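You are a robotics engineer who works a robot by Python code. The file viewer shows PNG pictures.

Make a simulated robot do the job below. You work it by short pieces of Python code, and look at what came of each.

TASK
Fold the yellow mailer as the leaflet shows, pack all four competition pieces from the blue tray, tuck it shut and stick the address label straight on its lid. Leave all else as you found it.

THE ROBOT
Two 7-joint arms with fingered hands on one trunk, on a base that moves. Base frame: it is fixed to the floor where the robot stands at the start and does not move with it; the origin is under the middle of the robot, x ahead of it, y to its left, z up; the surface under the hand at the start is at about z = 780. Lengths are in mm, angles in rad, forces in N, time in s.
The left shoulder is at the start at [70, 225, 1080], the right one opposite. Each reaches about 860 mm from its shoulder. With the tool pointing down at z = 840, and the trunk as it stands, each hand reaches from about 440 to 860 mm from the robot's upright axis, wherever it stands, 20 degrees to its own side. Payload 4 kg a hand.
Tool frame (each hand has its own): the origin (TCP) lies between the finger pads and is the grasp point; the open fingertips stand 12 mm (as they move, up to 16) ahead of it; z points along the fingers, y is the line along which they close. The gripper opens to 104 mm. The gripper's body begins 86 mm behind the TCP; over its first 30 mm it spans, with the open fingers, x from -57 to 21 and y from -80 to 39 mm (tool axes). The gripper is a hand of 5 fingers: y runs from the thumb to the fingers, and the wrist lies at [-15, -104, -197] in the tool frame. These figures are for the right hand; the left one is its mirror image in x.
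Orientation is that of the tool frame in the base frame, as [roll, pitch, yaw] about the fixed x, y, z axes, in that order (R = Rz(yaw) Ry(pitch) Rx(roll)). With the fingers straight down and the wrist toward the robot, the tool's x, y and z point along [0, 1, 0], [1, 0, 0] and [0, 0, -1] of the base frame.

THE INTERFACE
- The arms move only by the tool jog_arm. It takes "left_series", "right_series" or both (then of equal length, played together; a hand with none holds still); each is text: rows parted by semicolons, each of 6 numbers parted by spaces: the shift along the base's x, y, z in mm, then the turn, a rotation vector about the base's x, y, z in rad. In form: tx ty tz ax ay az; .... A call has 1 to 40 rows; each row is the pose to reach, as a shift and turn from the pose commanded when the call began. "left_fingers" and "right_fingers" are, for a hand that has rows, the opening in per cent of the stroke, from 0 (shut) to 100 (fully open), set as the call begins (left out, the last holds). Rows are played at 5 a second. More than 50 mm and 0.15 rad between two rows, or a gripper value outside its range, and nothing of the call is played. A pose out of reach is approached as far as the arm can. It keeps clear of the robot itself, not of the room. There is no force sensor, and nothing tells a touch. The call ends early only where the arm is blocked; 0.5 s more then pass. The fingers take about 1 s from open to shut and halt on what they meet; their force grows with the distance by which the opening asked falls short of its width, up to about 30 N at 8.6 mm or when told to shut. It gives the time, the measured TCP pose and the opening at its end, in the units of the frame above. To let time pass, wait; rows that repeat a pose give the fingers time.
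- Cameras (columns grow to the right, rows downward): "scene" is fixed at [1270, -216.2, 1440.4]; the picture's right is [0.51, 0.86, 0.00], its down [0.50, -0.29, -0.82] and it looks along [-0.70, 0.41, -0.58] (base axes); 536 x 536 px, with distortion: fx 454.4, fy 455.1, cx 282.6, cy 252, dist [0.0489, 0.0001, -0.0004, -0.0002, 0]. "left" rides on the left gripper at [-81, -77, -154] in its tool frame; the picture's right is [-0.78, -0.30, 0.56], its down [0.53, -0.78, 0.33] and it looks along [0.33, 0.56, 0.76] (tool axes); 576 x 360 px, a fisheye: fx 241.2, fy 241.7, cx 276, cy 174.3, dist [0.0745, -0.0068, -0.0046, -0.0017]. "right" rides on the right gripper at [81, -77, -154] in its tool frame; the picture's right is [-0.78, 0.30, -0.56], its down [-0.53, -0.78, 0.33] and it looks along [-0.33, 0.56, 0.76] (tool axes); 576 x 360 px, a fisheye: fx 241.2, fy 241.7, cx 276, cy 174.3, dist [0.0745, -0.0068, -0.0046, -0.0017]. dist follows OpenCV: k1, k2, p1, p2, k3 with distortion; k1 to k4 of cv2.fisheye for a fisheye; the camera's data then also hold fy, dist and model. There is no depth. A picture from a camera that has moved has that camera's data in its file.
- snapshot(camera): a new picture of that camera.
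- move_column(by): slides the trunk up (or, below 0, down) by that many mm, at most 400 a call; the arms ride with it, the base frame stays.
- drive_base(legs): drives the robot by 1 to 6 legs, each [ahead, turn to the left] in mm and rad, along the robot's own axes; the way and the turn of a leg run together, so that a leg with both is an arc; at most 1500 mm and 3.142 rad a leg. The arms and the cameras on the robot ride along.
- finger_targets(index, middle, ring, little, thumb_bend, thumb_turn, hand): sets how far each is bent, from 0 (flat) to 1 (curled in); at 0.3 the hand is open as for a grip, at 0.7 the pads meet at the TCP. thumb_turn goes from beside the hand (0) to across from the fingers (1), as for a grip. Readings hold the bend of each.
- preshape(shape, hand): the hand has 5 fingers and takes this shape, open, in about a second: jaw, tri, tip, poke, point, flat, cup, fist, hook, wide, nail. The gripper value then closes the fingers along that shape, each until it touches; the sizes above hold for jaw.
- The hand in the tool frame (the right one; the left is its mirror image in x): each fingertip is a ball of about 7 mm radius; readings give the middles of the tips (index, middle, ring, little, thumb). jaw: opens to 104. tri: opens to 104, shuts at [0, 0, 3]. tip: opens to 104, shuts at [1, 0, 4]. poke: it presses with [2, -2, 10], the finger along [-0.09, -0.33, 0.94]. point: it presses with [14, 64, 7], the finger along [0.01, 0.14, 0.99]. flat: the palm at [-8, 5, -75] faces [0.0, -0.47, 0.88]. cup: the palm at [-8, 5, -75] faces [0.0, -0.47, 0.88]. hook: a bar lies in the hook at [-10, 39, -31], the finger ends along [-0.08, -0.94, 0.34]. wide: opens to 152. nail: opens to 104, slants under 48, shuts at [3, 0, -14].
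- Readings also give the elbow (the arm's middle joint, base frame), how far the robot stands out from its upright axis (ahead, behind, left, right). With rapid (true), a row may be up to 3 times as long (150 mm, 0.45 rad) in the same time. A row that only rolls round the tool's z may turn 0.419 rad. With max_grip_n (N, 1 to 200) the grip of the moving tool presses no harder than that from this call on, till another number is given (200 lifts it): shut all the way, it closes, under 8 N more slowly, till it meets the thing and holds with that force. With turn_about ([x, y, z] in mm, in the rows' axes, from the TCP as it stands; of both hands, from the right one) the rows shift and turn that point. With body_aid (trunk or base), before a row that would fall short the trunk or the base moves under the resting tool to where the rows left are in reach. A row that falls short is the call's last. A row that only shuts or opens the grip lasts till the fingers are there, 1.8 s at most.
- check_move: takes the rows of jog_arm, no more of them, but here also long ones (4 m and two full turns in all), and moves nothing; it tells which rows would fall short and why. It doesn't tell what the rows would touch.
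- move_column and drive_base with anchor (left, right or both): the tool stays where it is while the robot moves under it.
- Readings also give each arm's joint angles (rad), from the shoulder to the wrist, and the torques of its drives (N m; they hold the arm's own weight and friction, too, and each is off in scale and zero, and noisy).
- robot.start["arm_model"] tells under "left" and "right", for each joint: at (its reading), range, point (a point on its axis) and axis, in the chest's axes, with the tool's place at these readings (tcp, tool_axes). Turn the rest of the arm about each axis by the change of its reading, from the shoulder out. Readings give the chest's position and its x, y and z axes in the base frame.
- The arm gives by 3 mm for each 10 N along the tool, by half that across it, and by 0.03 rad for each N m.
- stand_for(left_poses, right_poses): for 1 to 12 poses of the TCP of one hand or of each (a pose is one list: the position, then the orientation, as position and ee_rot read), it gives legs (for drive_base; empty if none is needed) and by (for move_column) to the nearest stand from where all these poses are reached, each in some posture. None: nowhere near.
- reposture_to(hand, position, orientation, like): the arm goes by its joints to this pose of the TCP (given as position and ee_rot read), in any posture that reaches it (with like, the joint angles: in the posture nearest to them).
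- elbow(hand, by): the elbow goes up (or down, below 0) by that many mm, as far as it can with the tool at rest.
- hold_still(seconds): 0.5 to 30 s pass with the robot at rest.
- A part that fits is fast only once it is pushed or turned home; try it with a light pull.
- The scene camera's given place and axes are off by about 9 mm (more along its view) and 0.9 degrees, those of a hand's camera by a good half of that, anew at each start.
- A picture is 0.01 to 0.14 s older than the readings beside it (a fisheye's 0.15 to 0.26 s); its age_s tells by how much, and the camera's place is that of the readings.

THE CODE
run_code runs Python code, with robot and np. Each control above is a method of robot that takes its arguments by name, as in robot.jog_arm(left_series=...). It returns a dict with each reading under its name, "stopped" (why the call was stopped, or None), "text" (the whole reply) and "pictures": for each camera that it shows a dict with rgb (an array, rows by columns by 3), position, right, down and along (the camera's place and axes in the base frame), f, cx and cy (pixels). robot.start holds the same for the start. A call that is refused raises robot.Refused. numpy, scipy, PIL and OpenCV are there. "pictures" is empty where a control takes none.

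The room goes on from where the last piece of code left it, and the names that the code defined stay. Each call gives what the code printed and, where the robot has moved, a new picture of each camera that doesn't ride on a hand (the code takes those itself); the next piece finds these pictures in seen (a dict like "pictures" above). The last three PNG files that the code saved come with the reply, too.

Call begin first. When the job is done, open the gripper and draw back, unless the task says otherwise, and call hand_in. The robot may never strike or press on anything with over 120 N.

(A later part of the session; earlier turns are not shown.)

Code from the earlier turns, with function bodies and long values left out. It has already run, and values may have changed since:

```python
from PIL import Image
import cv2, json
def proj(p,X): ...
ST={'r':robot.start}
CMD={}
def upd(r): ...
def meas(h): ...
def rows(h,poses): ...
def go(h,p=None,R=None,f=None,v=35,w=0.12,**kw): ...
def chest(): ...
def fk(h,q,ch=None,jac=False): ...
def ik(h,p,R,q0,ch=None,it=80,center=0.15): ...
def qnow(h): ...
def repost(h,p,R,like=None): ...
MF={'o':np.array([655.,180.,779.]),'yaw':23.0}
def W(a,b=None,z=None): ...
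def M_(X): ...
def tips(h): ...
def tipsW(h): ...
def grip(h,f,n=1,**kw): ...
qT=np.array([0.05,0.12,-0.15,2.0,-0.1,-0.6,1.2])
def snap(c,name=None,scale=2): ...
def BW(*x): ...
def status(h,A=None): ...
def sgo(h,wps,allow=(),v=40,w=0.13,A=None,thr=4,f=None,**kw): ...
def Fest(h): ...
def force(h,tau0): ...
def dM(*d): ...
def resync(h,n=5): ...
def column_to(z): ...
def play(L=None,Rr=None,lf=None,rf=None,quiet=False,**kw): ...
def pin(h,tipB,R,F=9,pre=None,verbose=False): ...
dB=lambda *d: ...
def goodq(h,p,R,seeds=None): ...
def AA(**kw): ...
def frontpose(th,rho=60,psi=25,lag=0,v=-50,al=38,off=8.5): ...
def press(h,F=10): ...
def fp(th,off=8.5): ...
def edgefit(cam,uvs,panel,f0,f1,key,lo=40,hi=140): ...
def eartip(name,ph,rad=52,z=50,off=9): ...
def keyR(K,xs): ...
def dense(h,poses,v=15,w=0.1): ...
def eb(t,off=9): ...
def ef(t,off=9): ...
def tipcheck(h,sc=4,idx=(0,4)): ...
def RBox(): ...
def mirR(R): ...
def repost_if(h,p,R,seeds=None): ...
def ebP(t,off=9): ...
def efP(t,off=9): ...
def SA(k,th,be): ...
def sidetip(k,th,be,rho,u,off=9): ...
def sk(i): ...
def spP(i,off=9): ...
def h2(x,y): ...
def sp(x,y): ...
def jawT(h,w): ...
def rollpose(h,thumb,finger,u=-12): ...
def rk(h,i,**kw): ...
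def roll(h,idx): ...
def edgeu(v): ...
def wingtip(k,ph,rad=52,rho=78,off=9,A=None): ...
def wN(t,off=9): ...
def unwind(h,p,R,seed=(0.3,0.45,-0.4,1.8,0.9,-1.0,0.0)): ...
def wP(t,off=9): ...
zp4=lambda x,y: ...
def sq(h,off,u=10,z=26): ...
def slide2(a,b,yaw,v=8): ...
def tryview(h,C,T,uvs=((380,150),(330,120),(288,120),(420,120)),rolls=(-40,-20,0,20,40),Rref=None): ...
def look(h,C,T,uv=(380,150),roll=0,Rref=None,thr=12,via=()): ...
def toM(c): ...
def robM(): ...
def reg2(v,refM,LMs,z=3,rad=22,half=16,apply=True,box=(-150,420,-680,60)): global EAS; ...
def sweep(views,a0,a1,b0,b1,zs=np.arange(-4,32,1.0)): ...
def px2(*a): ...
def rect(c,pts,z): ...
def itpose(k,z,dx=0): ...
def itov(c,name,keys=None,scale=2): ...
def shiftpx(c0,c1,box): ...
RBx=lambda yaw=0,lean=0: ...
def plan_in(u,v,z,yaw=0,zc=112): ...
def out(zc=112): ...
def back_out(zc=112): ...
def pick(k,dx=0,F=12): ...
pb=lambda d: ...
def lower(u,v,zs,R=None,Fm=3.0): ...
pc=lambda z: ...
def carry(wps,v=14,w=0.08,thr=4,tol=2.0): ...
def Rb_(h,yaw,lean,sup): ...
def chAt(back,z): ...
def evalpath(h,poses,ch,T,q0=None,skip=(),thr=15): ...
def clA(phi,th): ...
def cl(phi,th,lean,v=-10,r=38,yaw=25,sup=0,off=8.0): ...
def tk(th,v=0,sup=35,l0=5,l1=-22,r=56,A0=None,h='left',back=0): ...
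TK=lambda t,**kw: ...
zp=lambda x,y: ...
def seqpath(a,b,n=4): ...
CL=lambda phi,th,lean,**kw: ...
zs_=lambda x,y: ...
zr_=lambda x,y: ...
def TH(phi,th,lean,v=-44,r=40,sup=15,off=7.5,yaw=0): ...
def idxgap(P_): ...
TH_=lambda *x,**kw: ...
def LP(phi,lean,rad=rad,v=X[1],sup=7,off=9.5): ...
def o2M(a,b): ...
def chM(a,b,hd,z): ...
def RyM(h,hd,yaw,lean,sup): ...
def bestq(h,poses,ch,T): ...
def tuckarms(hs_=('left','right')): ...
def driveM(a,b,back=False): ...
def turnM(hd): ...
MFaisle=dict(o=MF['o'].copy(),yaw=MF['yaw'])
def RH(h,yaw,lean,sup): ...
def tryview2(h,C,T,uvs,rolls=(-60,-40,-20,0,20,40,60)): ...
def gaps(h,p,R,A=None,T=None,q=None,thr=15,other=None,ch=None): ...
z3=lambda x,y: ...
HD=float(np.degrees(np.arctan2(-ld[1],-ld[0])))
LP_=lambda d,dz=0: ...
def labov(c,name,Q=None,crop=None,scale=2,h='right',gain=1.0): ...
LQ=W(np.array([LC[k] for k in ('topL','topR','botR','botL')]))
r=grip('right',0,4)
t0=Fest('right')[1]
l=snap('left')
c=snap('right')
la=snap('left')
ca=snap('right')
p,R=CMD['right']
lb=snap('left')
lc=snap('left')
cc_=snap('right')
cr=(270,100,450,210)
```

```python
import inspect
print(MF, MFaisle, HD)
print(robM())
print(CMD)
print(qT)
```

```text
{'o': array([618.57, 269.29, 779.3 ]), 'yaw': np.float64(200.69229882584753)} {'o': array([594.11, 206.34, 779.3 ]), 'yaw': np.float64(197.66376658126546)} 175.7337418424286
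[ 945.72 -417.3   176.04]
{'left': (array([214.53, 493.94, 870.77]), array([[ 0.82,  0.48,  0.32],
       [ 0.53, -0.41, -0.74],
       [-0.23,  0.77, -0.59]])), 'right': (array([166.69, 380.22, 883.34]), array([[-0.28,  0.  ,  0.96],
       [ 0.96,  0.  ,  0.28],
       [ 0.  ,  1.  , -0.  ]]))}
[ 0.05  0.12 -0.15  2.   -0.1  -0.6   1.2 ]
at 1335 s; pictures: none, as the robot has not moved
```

```python
import dis
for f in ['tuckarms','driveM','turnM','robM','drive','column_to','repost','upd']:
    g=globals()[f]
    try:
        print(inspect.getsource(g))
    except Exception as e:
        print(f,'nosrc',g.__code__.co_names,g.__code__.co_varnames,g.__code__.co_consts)
c=snap('right','r0',2); c2=snap('left','l0',2); c3=snap('scene','s0',2)
```

```text
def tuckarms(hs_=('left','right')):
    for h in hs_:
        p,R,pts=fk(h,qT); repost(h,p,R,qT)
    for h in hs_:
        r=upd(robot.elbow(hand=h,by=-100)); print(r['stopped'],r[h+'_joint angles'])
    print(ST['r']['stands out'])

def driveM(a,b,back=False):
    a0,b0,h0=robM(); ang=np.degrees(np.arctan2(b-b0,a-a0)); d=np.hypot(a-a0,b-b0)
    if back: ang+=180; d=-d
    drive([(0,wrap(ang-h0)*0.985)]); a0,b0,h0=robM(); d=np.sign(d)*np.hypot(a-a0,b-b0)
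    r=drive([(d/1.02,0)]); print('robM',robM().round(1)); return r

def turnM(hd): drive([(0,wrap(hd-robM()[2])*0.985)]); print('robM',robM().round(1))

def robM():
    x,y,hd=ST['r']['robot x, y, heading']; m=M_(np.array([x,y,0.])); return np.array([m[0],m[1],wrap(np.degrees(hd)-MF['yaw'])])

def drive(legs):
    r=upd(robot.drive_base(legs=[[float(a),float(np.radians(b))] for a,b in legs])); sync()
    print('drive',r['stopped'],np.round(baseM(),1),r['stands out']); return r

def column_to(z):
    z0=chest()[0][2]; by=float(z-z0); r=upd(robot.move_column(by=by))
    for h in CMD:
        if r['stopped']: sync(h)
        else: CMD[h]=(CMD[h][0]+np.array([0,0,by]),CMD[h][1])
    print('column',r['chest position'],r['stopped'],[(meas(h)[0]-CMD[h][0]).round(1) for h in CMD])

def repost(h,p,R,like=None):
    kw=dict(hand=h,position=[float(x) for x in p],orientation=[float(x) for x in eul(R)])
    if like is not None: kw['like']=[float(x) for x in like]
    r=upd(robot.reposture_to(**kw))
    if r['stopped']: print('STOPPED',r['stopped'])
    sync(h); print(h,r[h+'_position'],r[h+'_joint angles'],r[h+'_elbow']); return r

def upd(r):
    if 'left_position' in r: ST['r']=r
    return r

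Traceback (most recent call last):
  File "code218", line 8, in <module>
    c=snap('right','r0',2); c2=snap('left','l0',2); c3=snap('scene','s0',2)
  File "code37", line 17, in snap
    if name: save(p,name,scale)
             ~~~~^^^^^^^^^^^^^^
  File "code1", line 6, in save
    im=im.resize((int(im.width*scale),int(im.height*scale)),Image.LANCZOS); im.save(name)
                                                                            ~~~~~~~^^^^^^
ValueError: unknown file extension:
at 1335 s; pictures: none, as the robot has not moved
```

```python
c=snap('right','r0.png',2); c2=snap('left','l0.png',2); c3=snap('scene','s0.png',2)
```

```text
at 1335 s; pictures: r0.png, l0.png, s0.png
```

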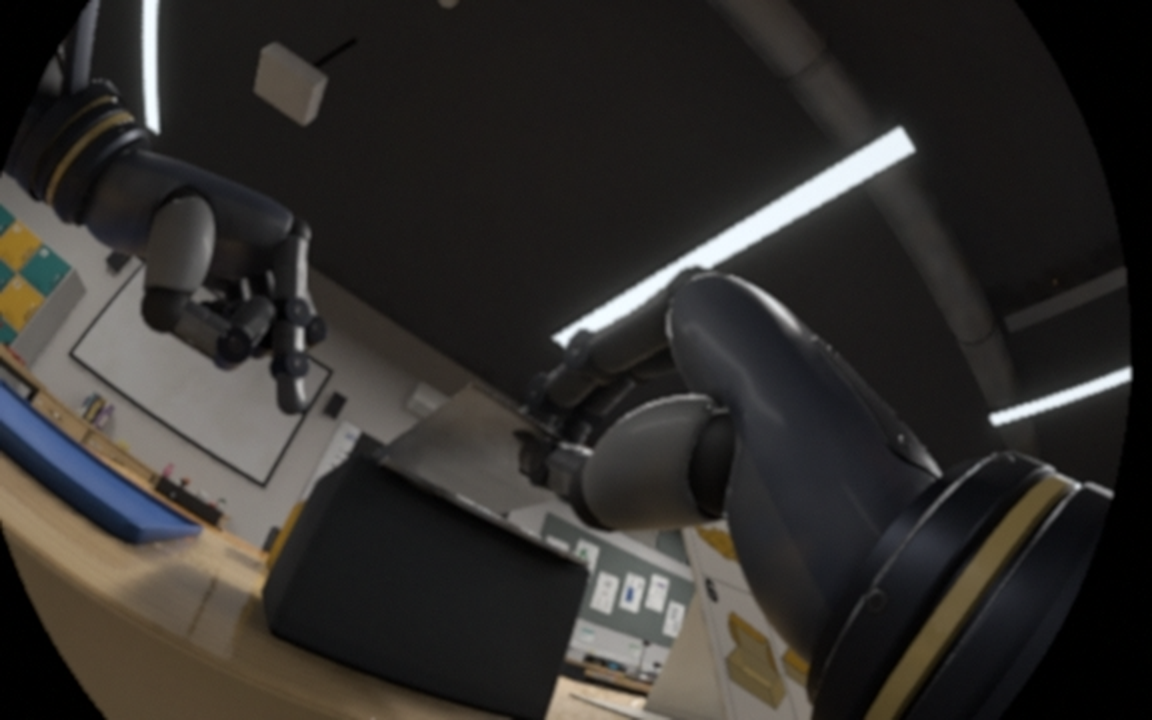

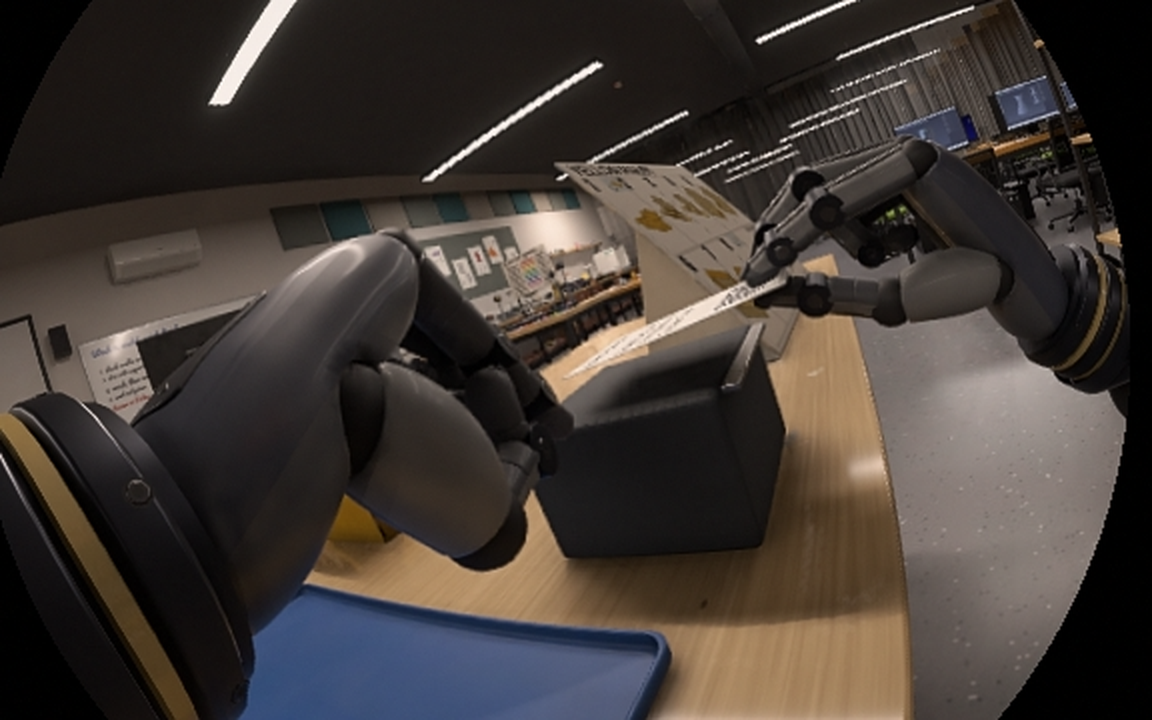

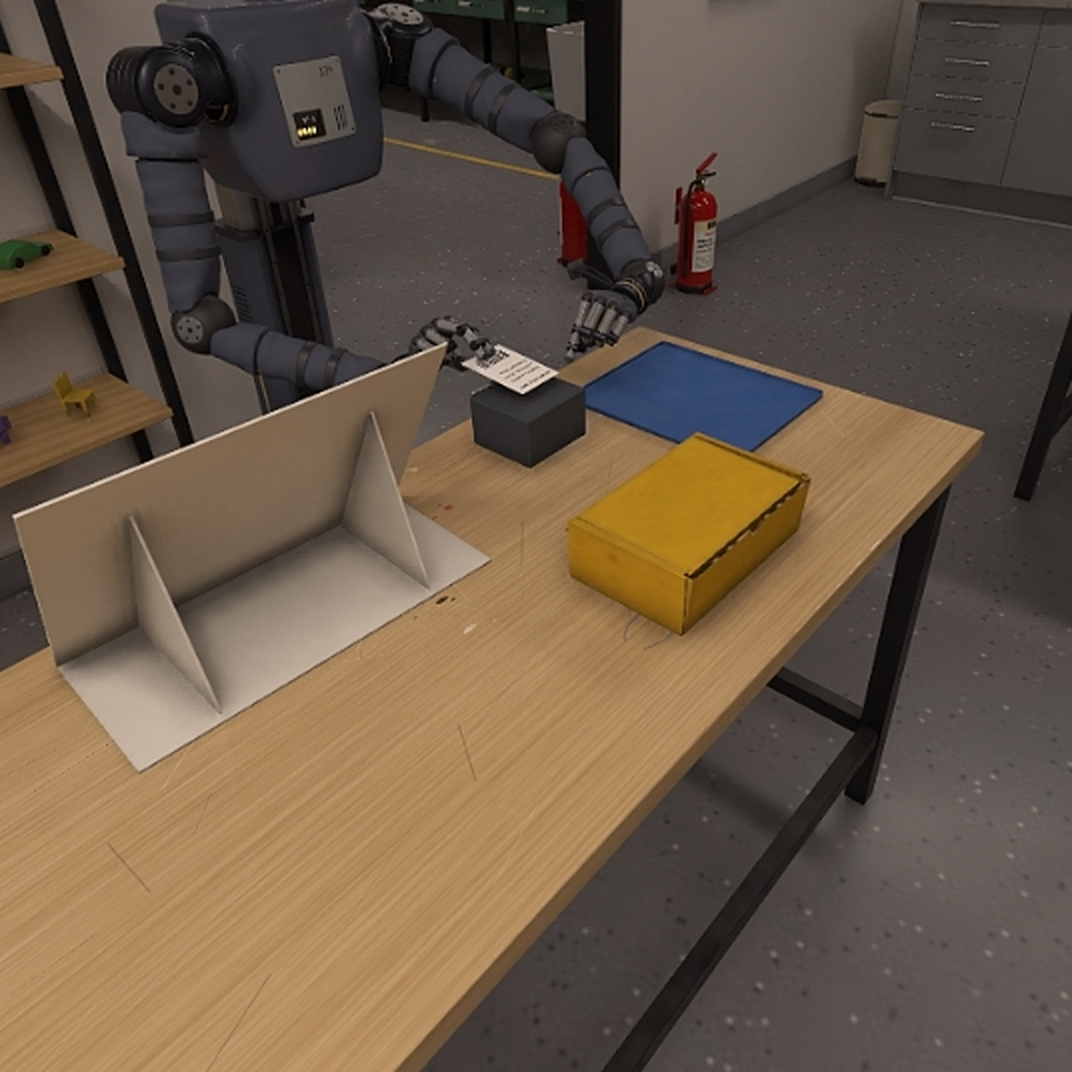

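```python
for dz in (0,60,120,180,240):
    cp,cR=chest()
    print(dz,[gaps(h,CMD[h][0]+[0,0,dz],CMD[h][1],None,None,qnow(h),40,None,(cp+[0,0,dz],cR)) for h in ('left','right')])
import os,glob
print(sorted(glob.glob('*.png'),key=os.path.getmtime)[:60])
```

```text
0 [{'blk': ('f02', 32.2)}, {'blk': ('t2', 25.5)}]
60 [{}, {}]
120 [{}, {}]
180 [{}, {}]
240 [{}, {}]
['scene.png', 'o_scene.png', 'o_left.png', 'o_right.png', 'leaf0.png', 'leaf1.png', 'leaf2.png', 'o2.png', 'v0.png', 'v1.png', 's1.png', 'right.png', 'left.png', 's2.png', 's.png', 'o1.png', 't1.png', 't2.png', 't1o.png', 't3.png', 't3o.png', 't4.png', 't5.png', 't4o.png', 'tri.png', 'in.png', 'c2.png', 'v2.png', 'v3.png', 't.png', 'c0.png', 'c1.png', 'r.png', 'l1.png', 'o.png', 'l2.png', 'l3.png', 'l.png', 'c.png', 'z.png', 'z2.png', 'r0.png', 'l0.png', 's0.png']
at 1335 s; pictures: none, as the robot has not moved
```

View /workdir/runs/start0/leaf0.png

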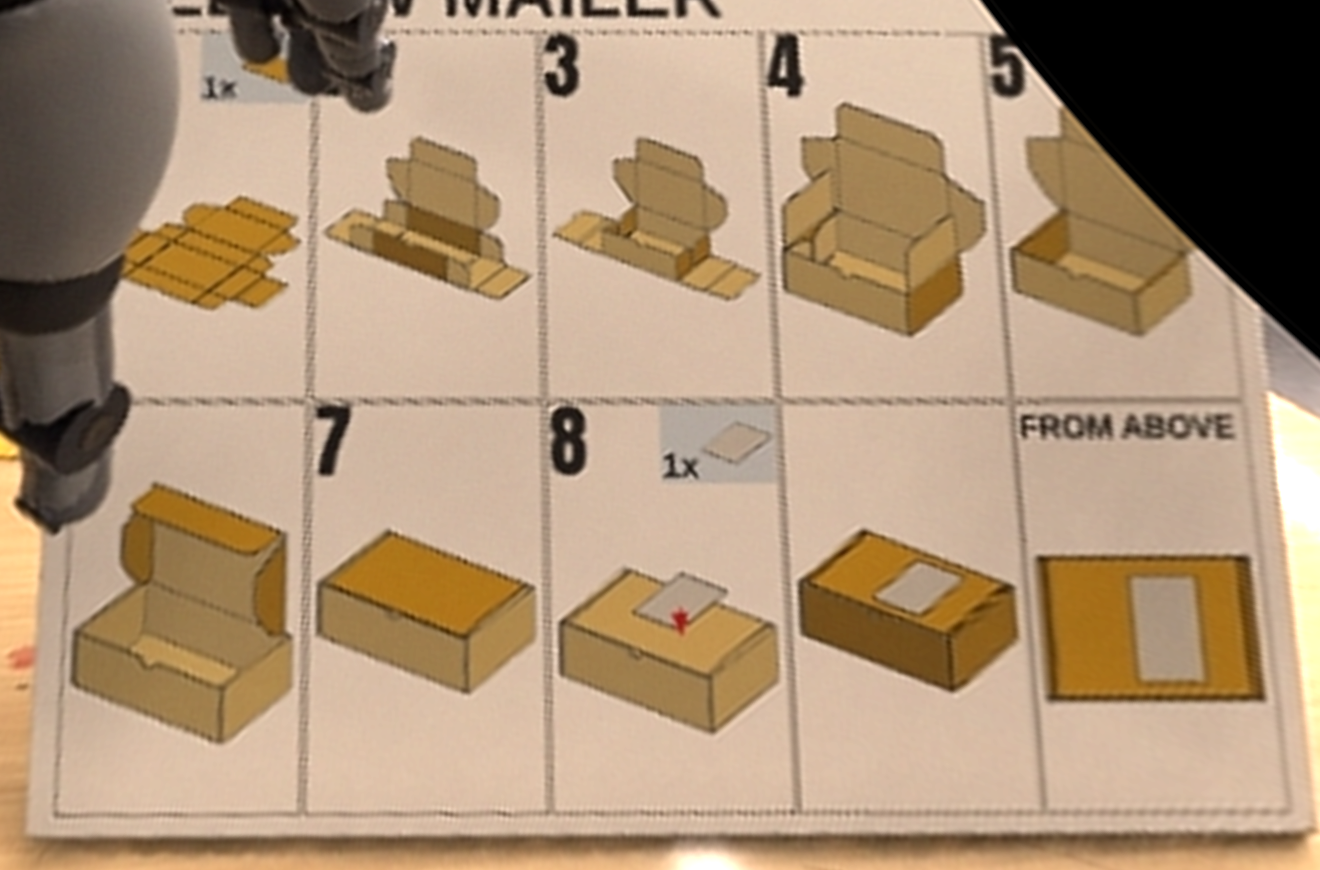

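View /workdir/runs/start0/leaf1.png

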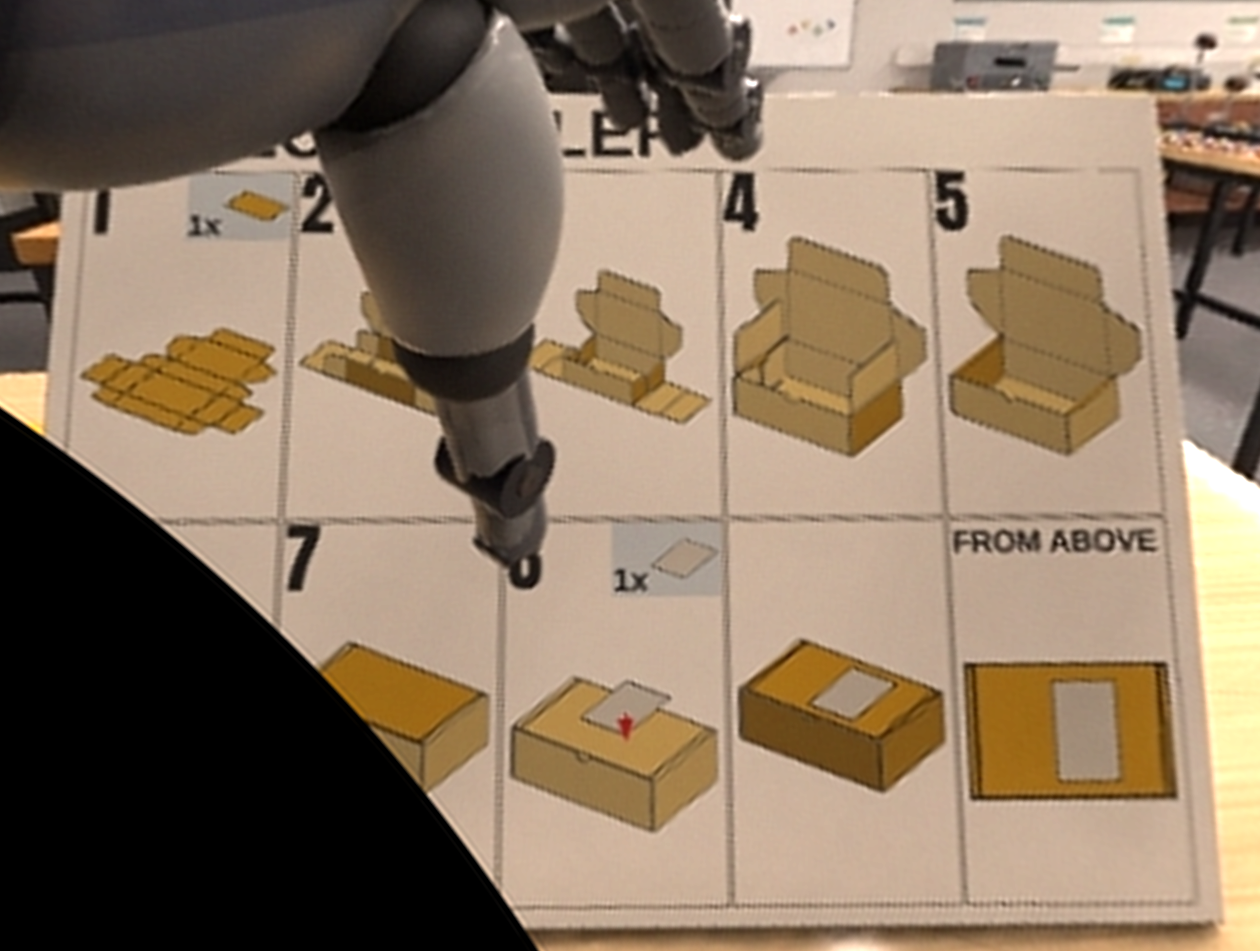

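View /workdir/runs/start0/leaf2.png

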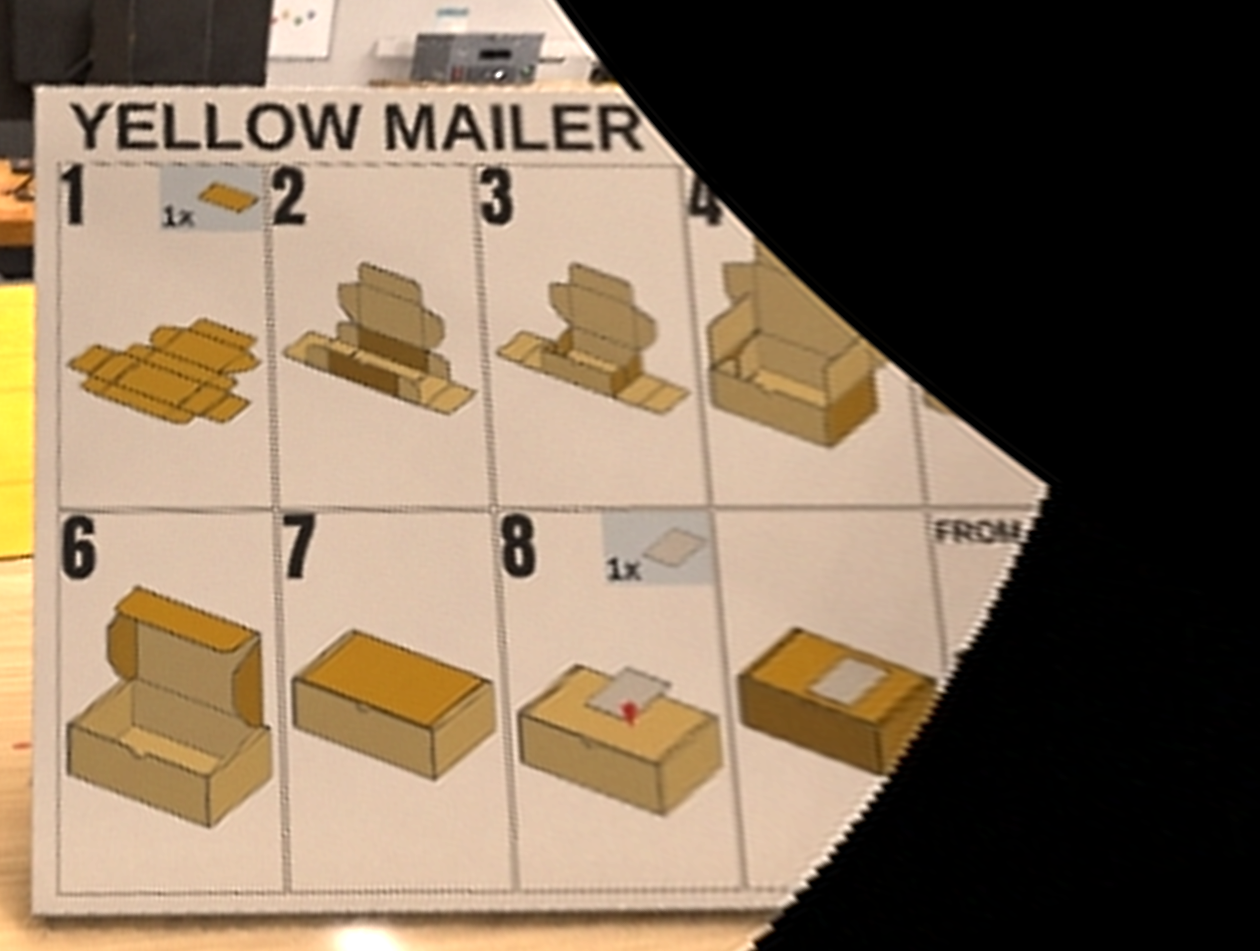

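```python
column_to(1430)
cA=snap('right','r0.png',2); cL=snap('left','l0.png',2)
print(M_(meas('right')[0]),M_(meas('left')[0]),ST['r']['right_fingertips'])
for h in ('left','right'):
    p,R,pts=fk(h,qT); print(h,M_(p).round(),(p-chest()[0])@chest()[1],R.round(2))
```

```text
column [-417.9, 324.6, 1430.3] None [array([-0.5,  0.8, -0.9]), array([-1.3,  0.4, -0.9])]
[ 384.6  -264.26  344.9 ] [ 298.82 -353.82  332.4 ] [[8.7, 5.7, 4.6], [-6.4, 5.0, 2.7], [-26.1, -3.9, -66.5], [-36.9, -4.9, -71.0], [1.0, -5.3, 3.4]]
left [ 339. -528.  408.] [ 601.81  151.95 -242.66] [[-0.23  0.49  0.84]
 [ 0.52  0.79 -0.32]
 [-0.83  0.36 -0.43]]
right [ 360. -224.  408.] [ 601.8  -152.29 -242.63] [[-0.1   0.85  0.52]
 [ 0.56 -0.39  0.73]
 [ 0.83  0.36 -0.43]]
at 1339 s; pictures: scene, r0.png, l0.png
```

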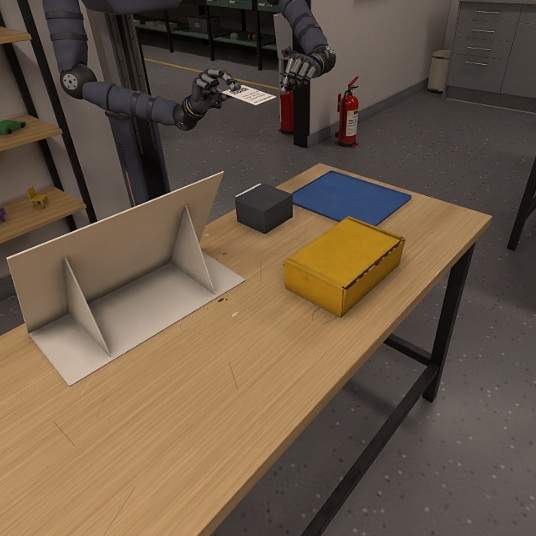

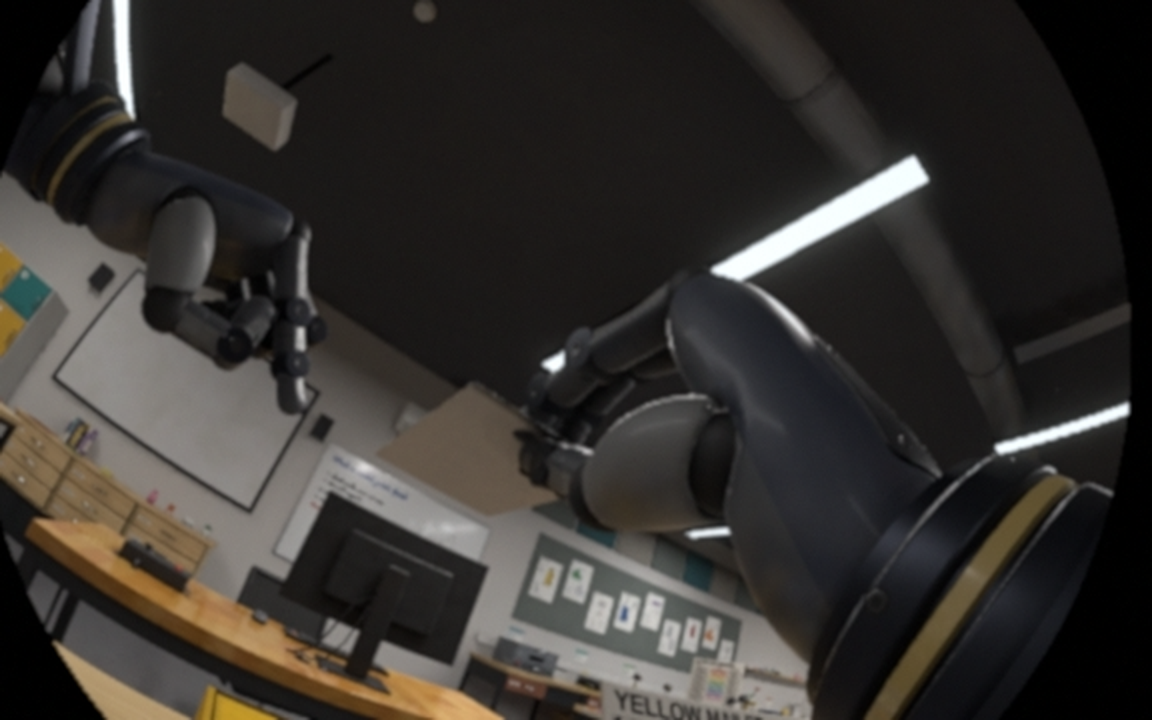

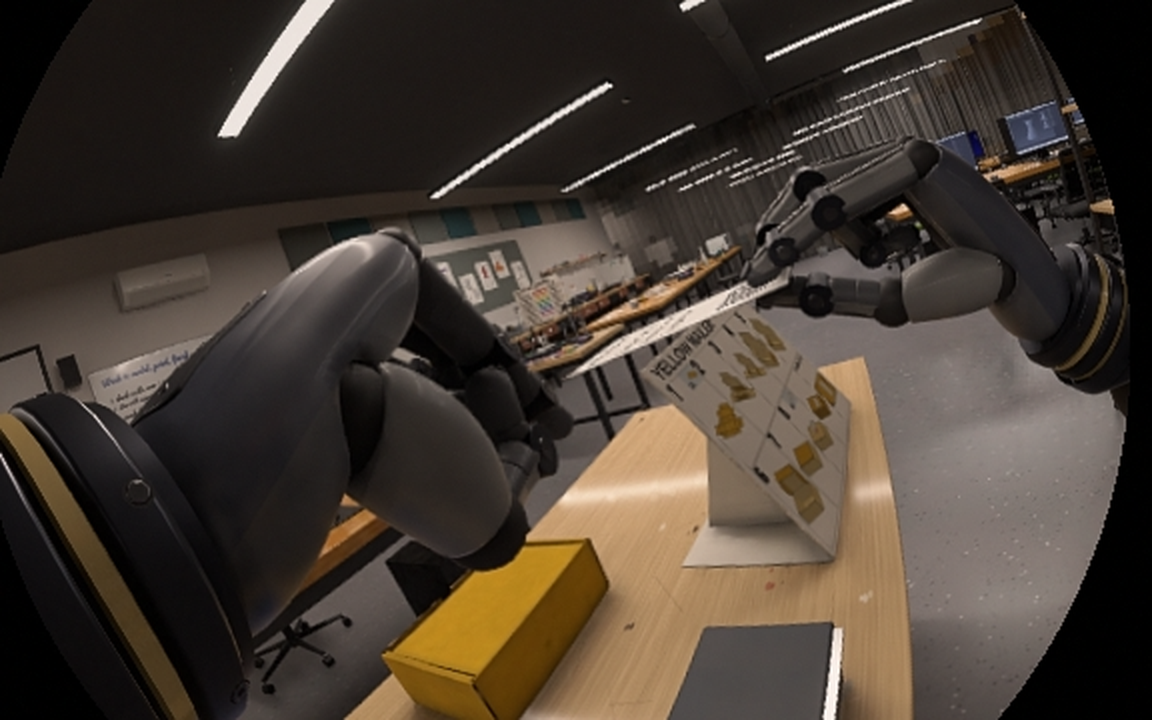

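```python
pT,RT,_=fk('left',qT)
p0,R0_=CMD['left']
sgo('left',[(p0+dM(0,-130,50),R0_),(pT,RT)],thr=10)
status('left')
r=upd(robot.elbow(hand='left',by=-150)); print(r['stopped'],r['left_joint angles'],r['stands out'])
p0,R0_=CMD['right']
r=robot.check_move(right_series=rows('right',[(p0+dM(50,0,70),R0_)])); print(r['text'][:400])
```

```text
left t 1342.7 pos [ 113.2  643.2 1188.6] err [-1.56  0.12  1.2 ] rot err [-0.003, -0.002, 0.002] w 0.2 elb [-347.0, 821.7, 1242.5]
left tipB [ 383.  -337.8  410. ] thumbB [ 416.6 -357.3  431.5] q [ 0.6   0.84 -1.08  2.    2.62  0.94 -0.65] elb [ 708. -858.  463.] {}
None [0.119, 0.384, -0.358, 2.002, 2.829, 0.661, -1.47] [615.0, 270.0, 412.0, 356.0]
every row is in reach
right fingertips at the last pose, as now bent (base frame): [[119.0, 372.0, 1201.0], [123.0, 356.0, 1201.0], [62.0, 320.0, 1192.0], [60.0, 307.0, 1191.0], [121.0, 364.0, 1191.0]]
at 1344 s; pictures: scene
```

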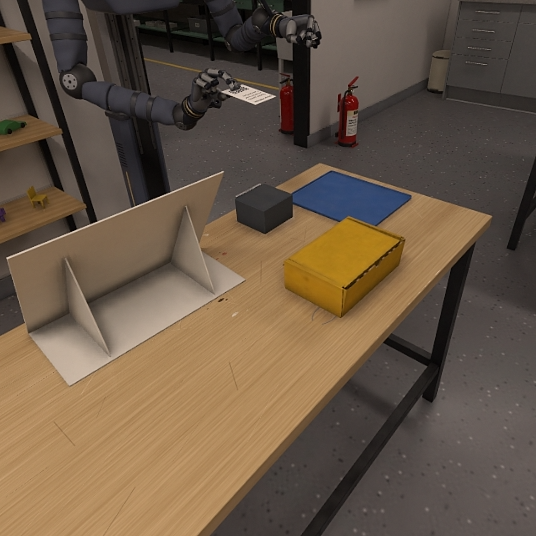

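```python
p0,R0_=CMD['right']
go('right',p0+dM(45,0,60),v=15)
pT,RT,_=fk('left',qT)
pf=pT+dM(20,-230,0)
sgo('left',[(pf,RT)],thr=10)
q,e,pts,m=ik('left',pf,RT,qT); print(q.round(2),e,m)
repost('left',pf,RT,q)
sgo('left',[(pT,RT)],thr=10)
r=upd(robot.elbow(hand='left',by=-100)); print(r['stopped'],r['left_joint angles'],r['right_joint angles'],r['stands out'])
cA=snap('right','r0.png',2); cL=snap('left','l0.png',2)
```

```text
right t 1345.7 pos [ 121.9  363.4 1186.7] err [-2.7  -0.92  1.56] rot err [-0.002, 0.003, -0.002] w 0.0 elb [-270.4, 61.4, 1107.2]
left t 1348.0 pos [  14.1  850.  1187.6] err [-0.13 -0.8  -0.78] rot err [-0.002, 0.002, -0.002] w 0.2 elb [-507.4, 839.9, 1283.2]
[-0.2   0.79  0.13  1.89  0.54 -0.25  1.25] 8.156436614548774e-13 0.6199550243719691
left [14.7, 851.3, 1189.4] [-0.206, 0.794, 0.131, 1.897, 0.522, -0.255, 1.272] [-509.9, 780.3, 1204.3]
left t 1353.1 pos [ 114.2  642.6 1185. ] err [-0.01 -0.11 -3.38] rot err [-0.002, -0.001, -0.002] w 0.2 elb [-395.9, 624.6, 1107.7]
None [0.04, 0.096, -0.129, 1.995, -0.073, -0.585, 1.152] [-0.059, 0.244, -0.546, 1.73, 0.789, 0.848, -0.803] [615.0, 270.0, 308.0, 366.0]
at 1354 s; pictures: scene, r0.png, l0.png
```

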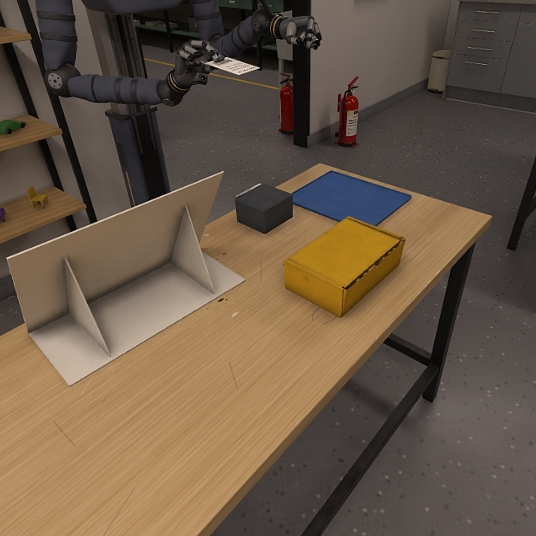

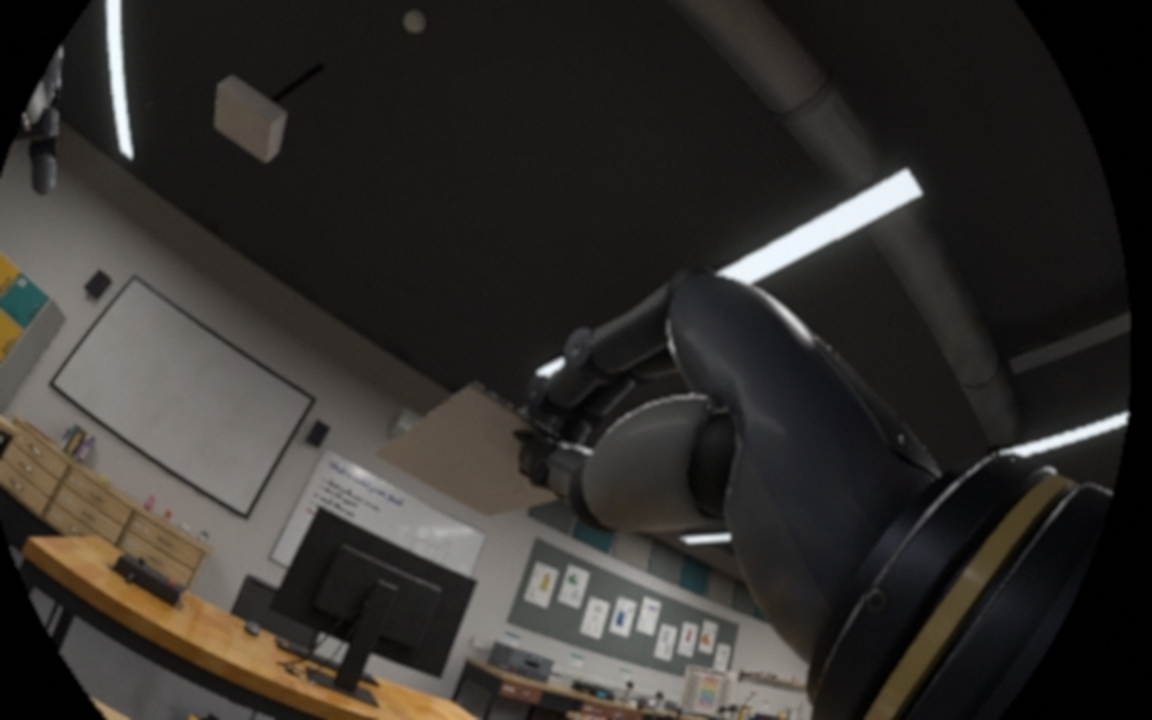

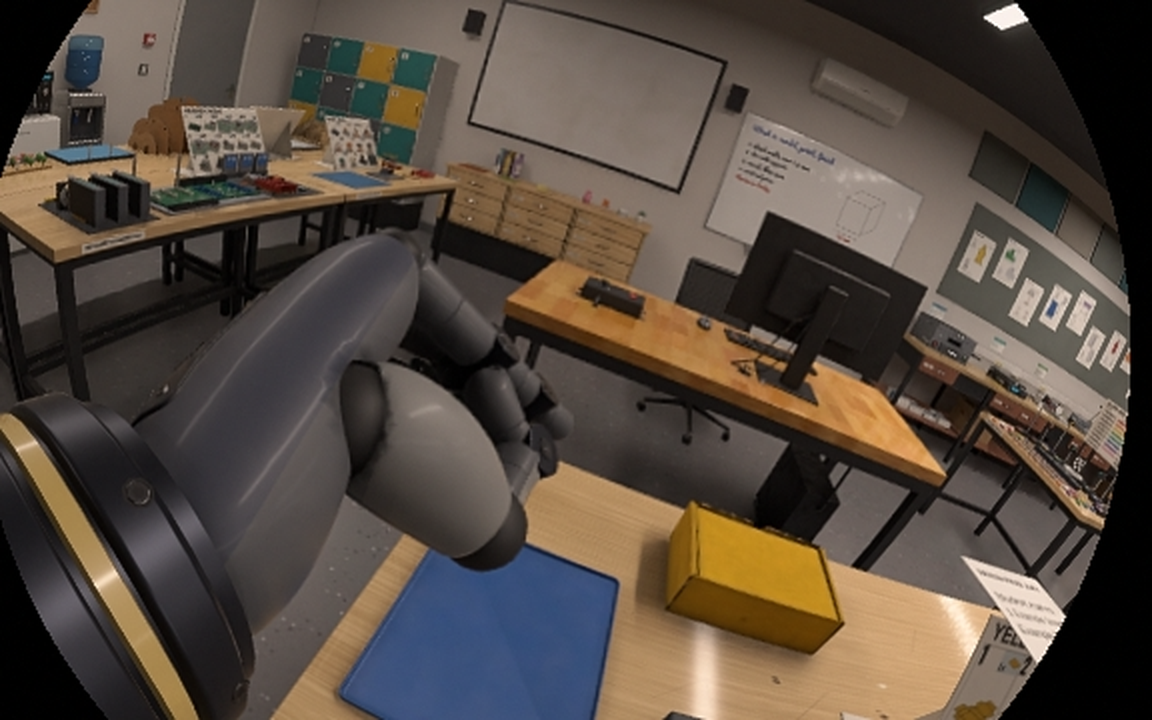

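```python
driveM(820,-1080,back=True)
cA=snap('right','r0.png',2); cL=snap('left','l0.png',2)
```

```text
drive None [-936.3  542.5 -103.8] [615.0, 270.0, 308.0, 366.0]
drive None [-776.2 1204.2 -104. ] [617.0, 270.0, 308.0, 366.0]
robM [  808.7 -1082.5    77.8]
at 1362 s; pictures: scene, r0.png, l0.png
```

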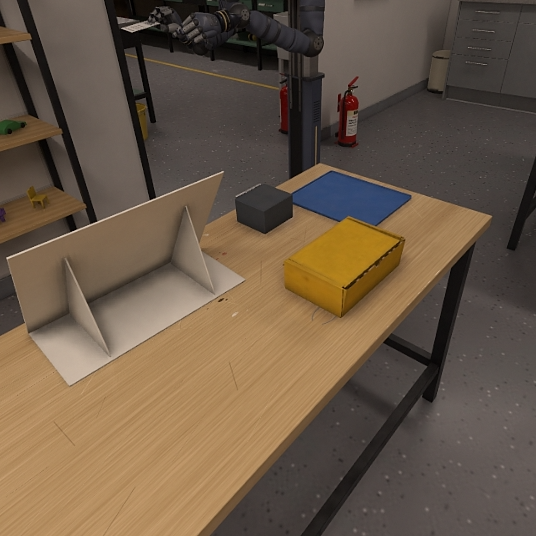

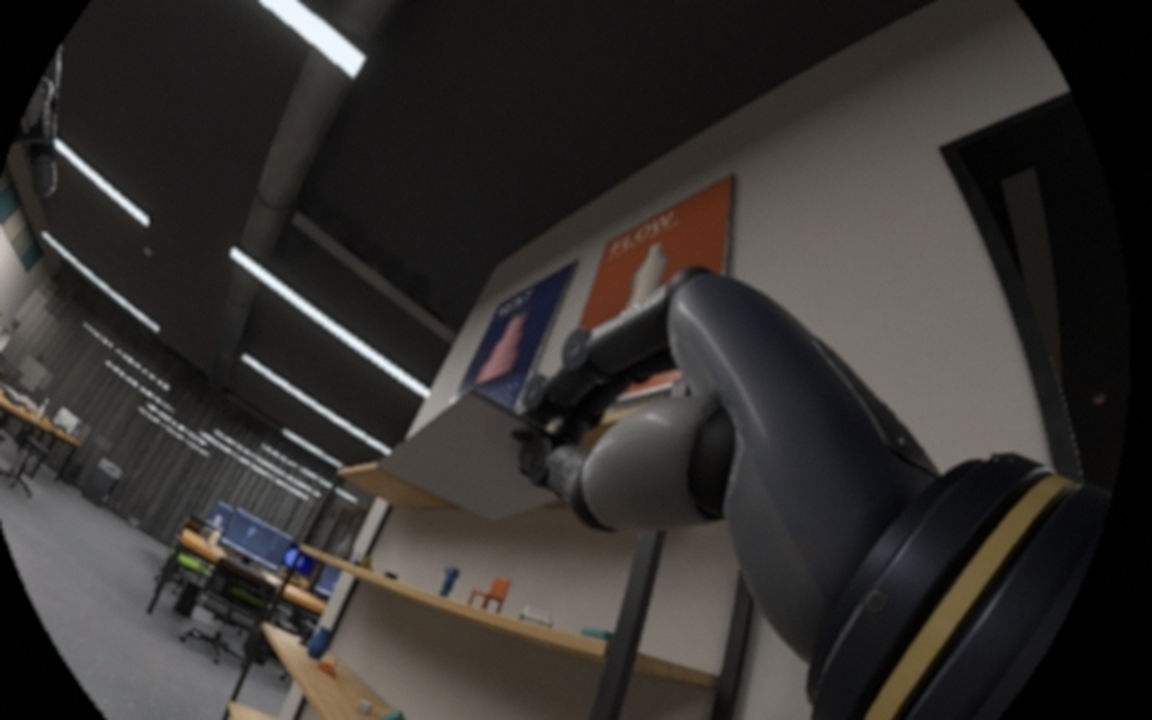

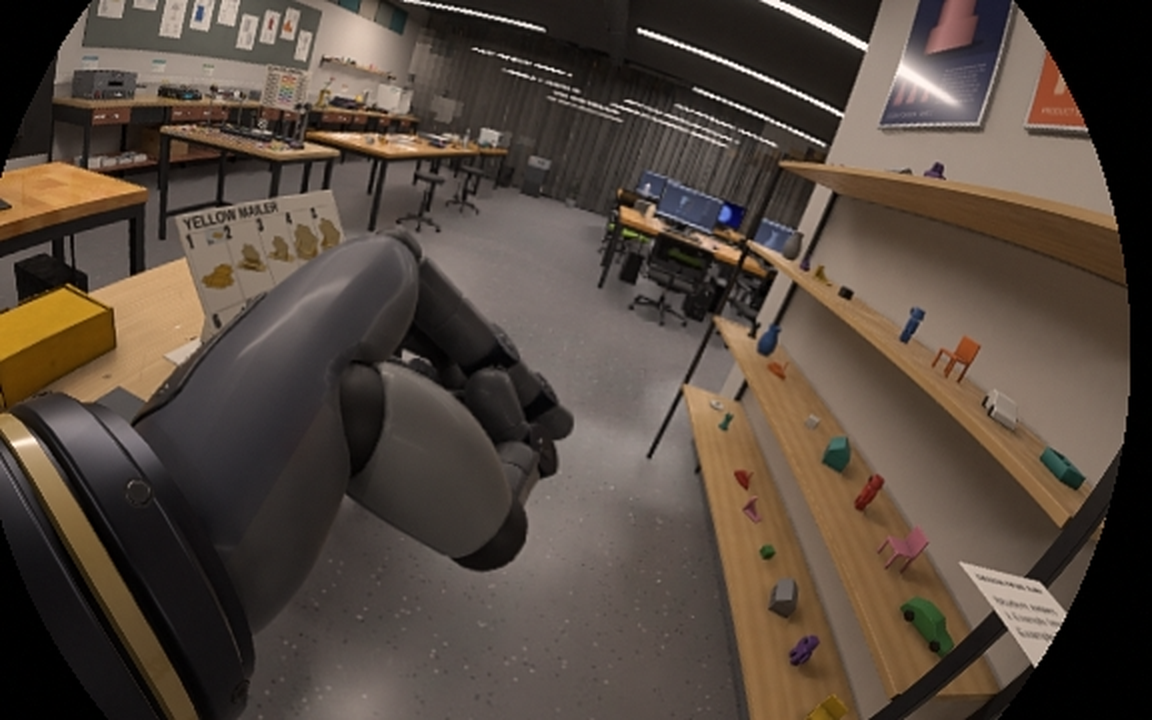

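```python
driveM(200,-1090,back=True)
cA=snap('right','r0.png',2); cL=snap('left','l0.png',2)
def markov(c,name,pts,scale=2):
    im=np.ascontiguousarray(np.array(Image.fromarray(c['rgb']).resize((c['rgb'].shape[1]*scale,c['rgb'].shape[0]*scale),Image.LANCZOS)))
    for X in pts:
        uv=(proj(c,X)[0]+0.5)*scale-0.5
        if uv[0]>-1000: cv2.circle(im,tuple(int(x) for x in uv),4,(255,0,0),1)
    Image.fromarray(im).save(name)
cs=snap('scene'); 
bx,by,_=robM()
markov(cs,'s0.png',[W(bx,by,z) for z in (-779,-500,-250,0,250)]+[meas('left')[0],meas('right')[0],ST['r']['left_elbow'],ST['r']['right_elbow']])
```

```text
drive None [-775.5 1204.2 -180.5] [615.0, 270.0, 308.0, 365.0]
drive None [-162.9 1201.8 -179.5] [614.0, 270.0, 308.0, 365.0]
robM [  195.7 -1099.5     2.3]
at 1370 s; pictures: scene, r0.png, l0.png, s0.png
```

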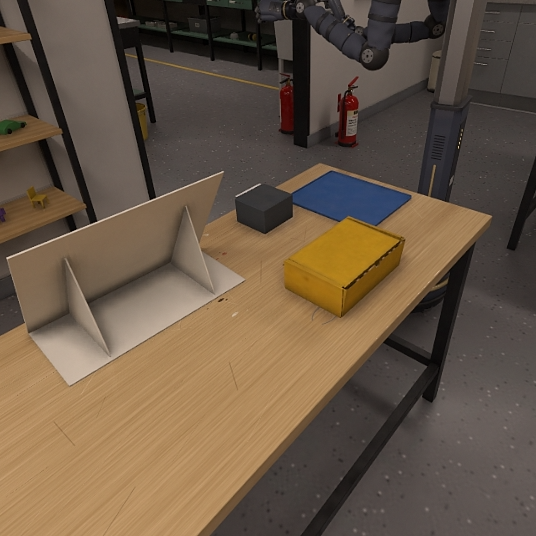

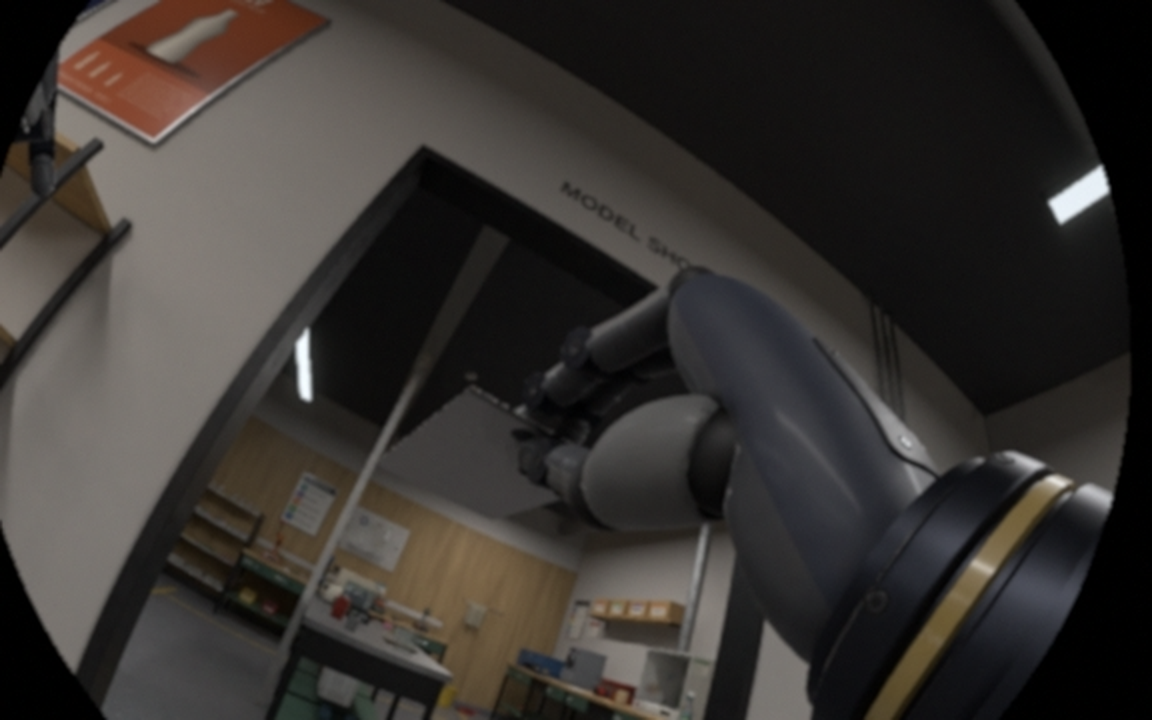

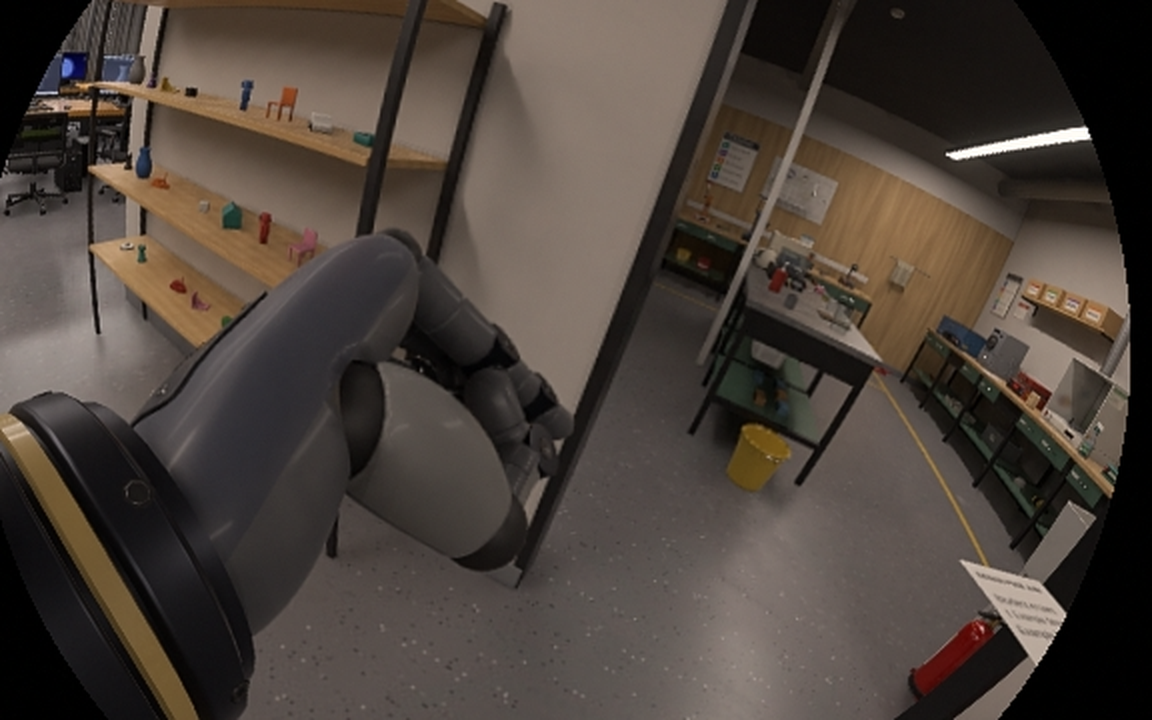

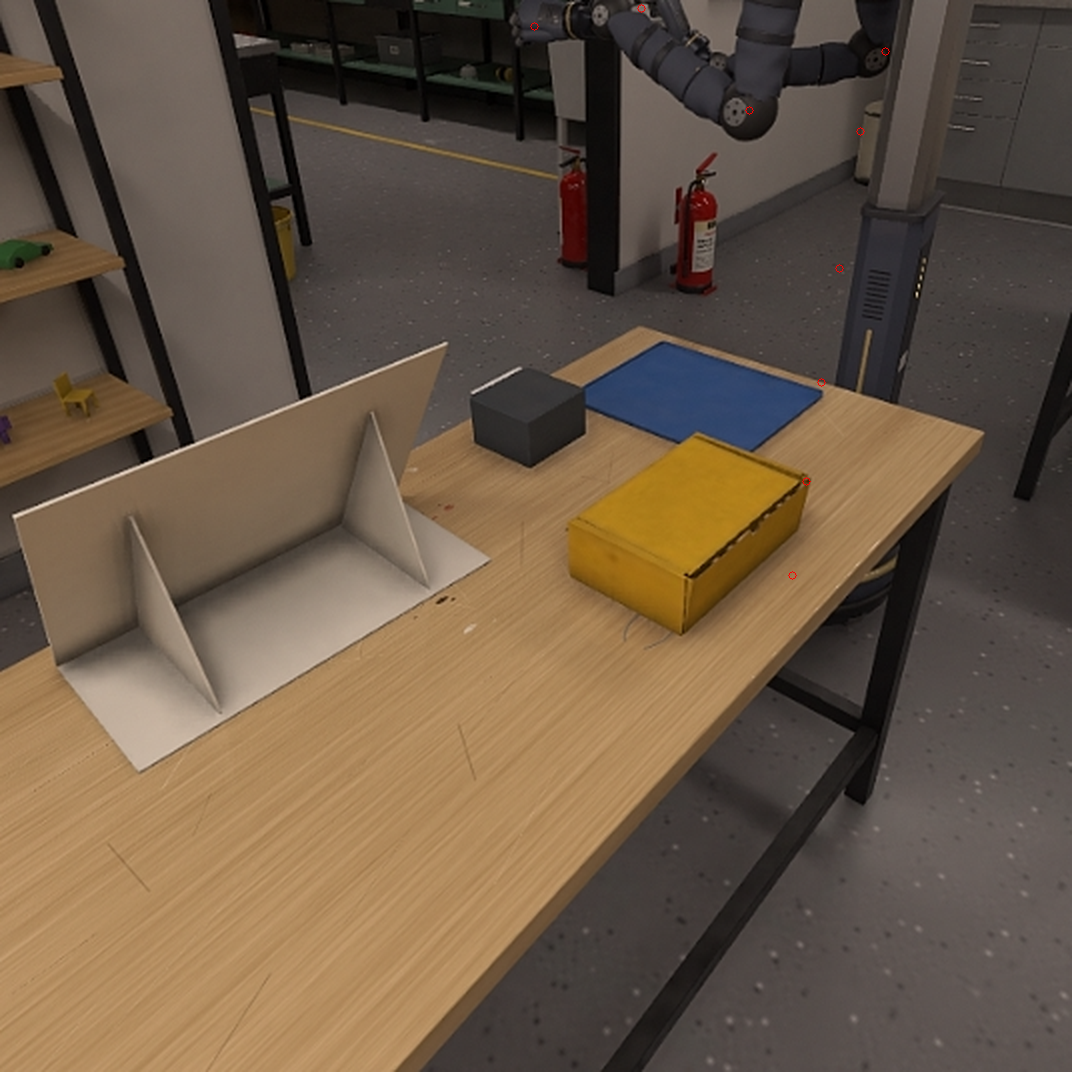

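```python
driveM(-440,-1070,back=True)
turnM(100)
cA=snap('right','r0.png',2); cL=snap('left')
LMP=[W(25,-354,12),W(328,-377,12),W(309,-630,12),W(169,-12,0),W(377,-665,0),W(-217,-620,0)]+[BW(u,v,79) for u in (-75,78) for v in (-115,115)]
markov(cL,'l0.png',LMP)
```

```text
drive None [-163.2 1200.4 -184.5] [615.0, 270.0, 308.0, 366.0]
drive None [ 471.9 1147.7 -184.7] [614.0, 270.0, 308.0, 365.0]
robM [ -440.5 -1065.4    -2.9]
drive None [ 472.3 1146.8  -82.2] [615.0, 270.0, 308.0, 365.0]
robM [ -440.9 -1064.5    99.6]
at 1380 s; pictures: scene, r0.png, l0.png
```

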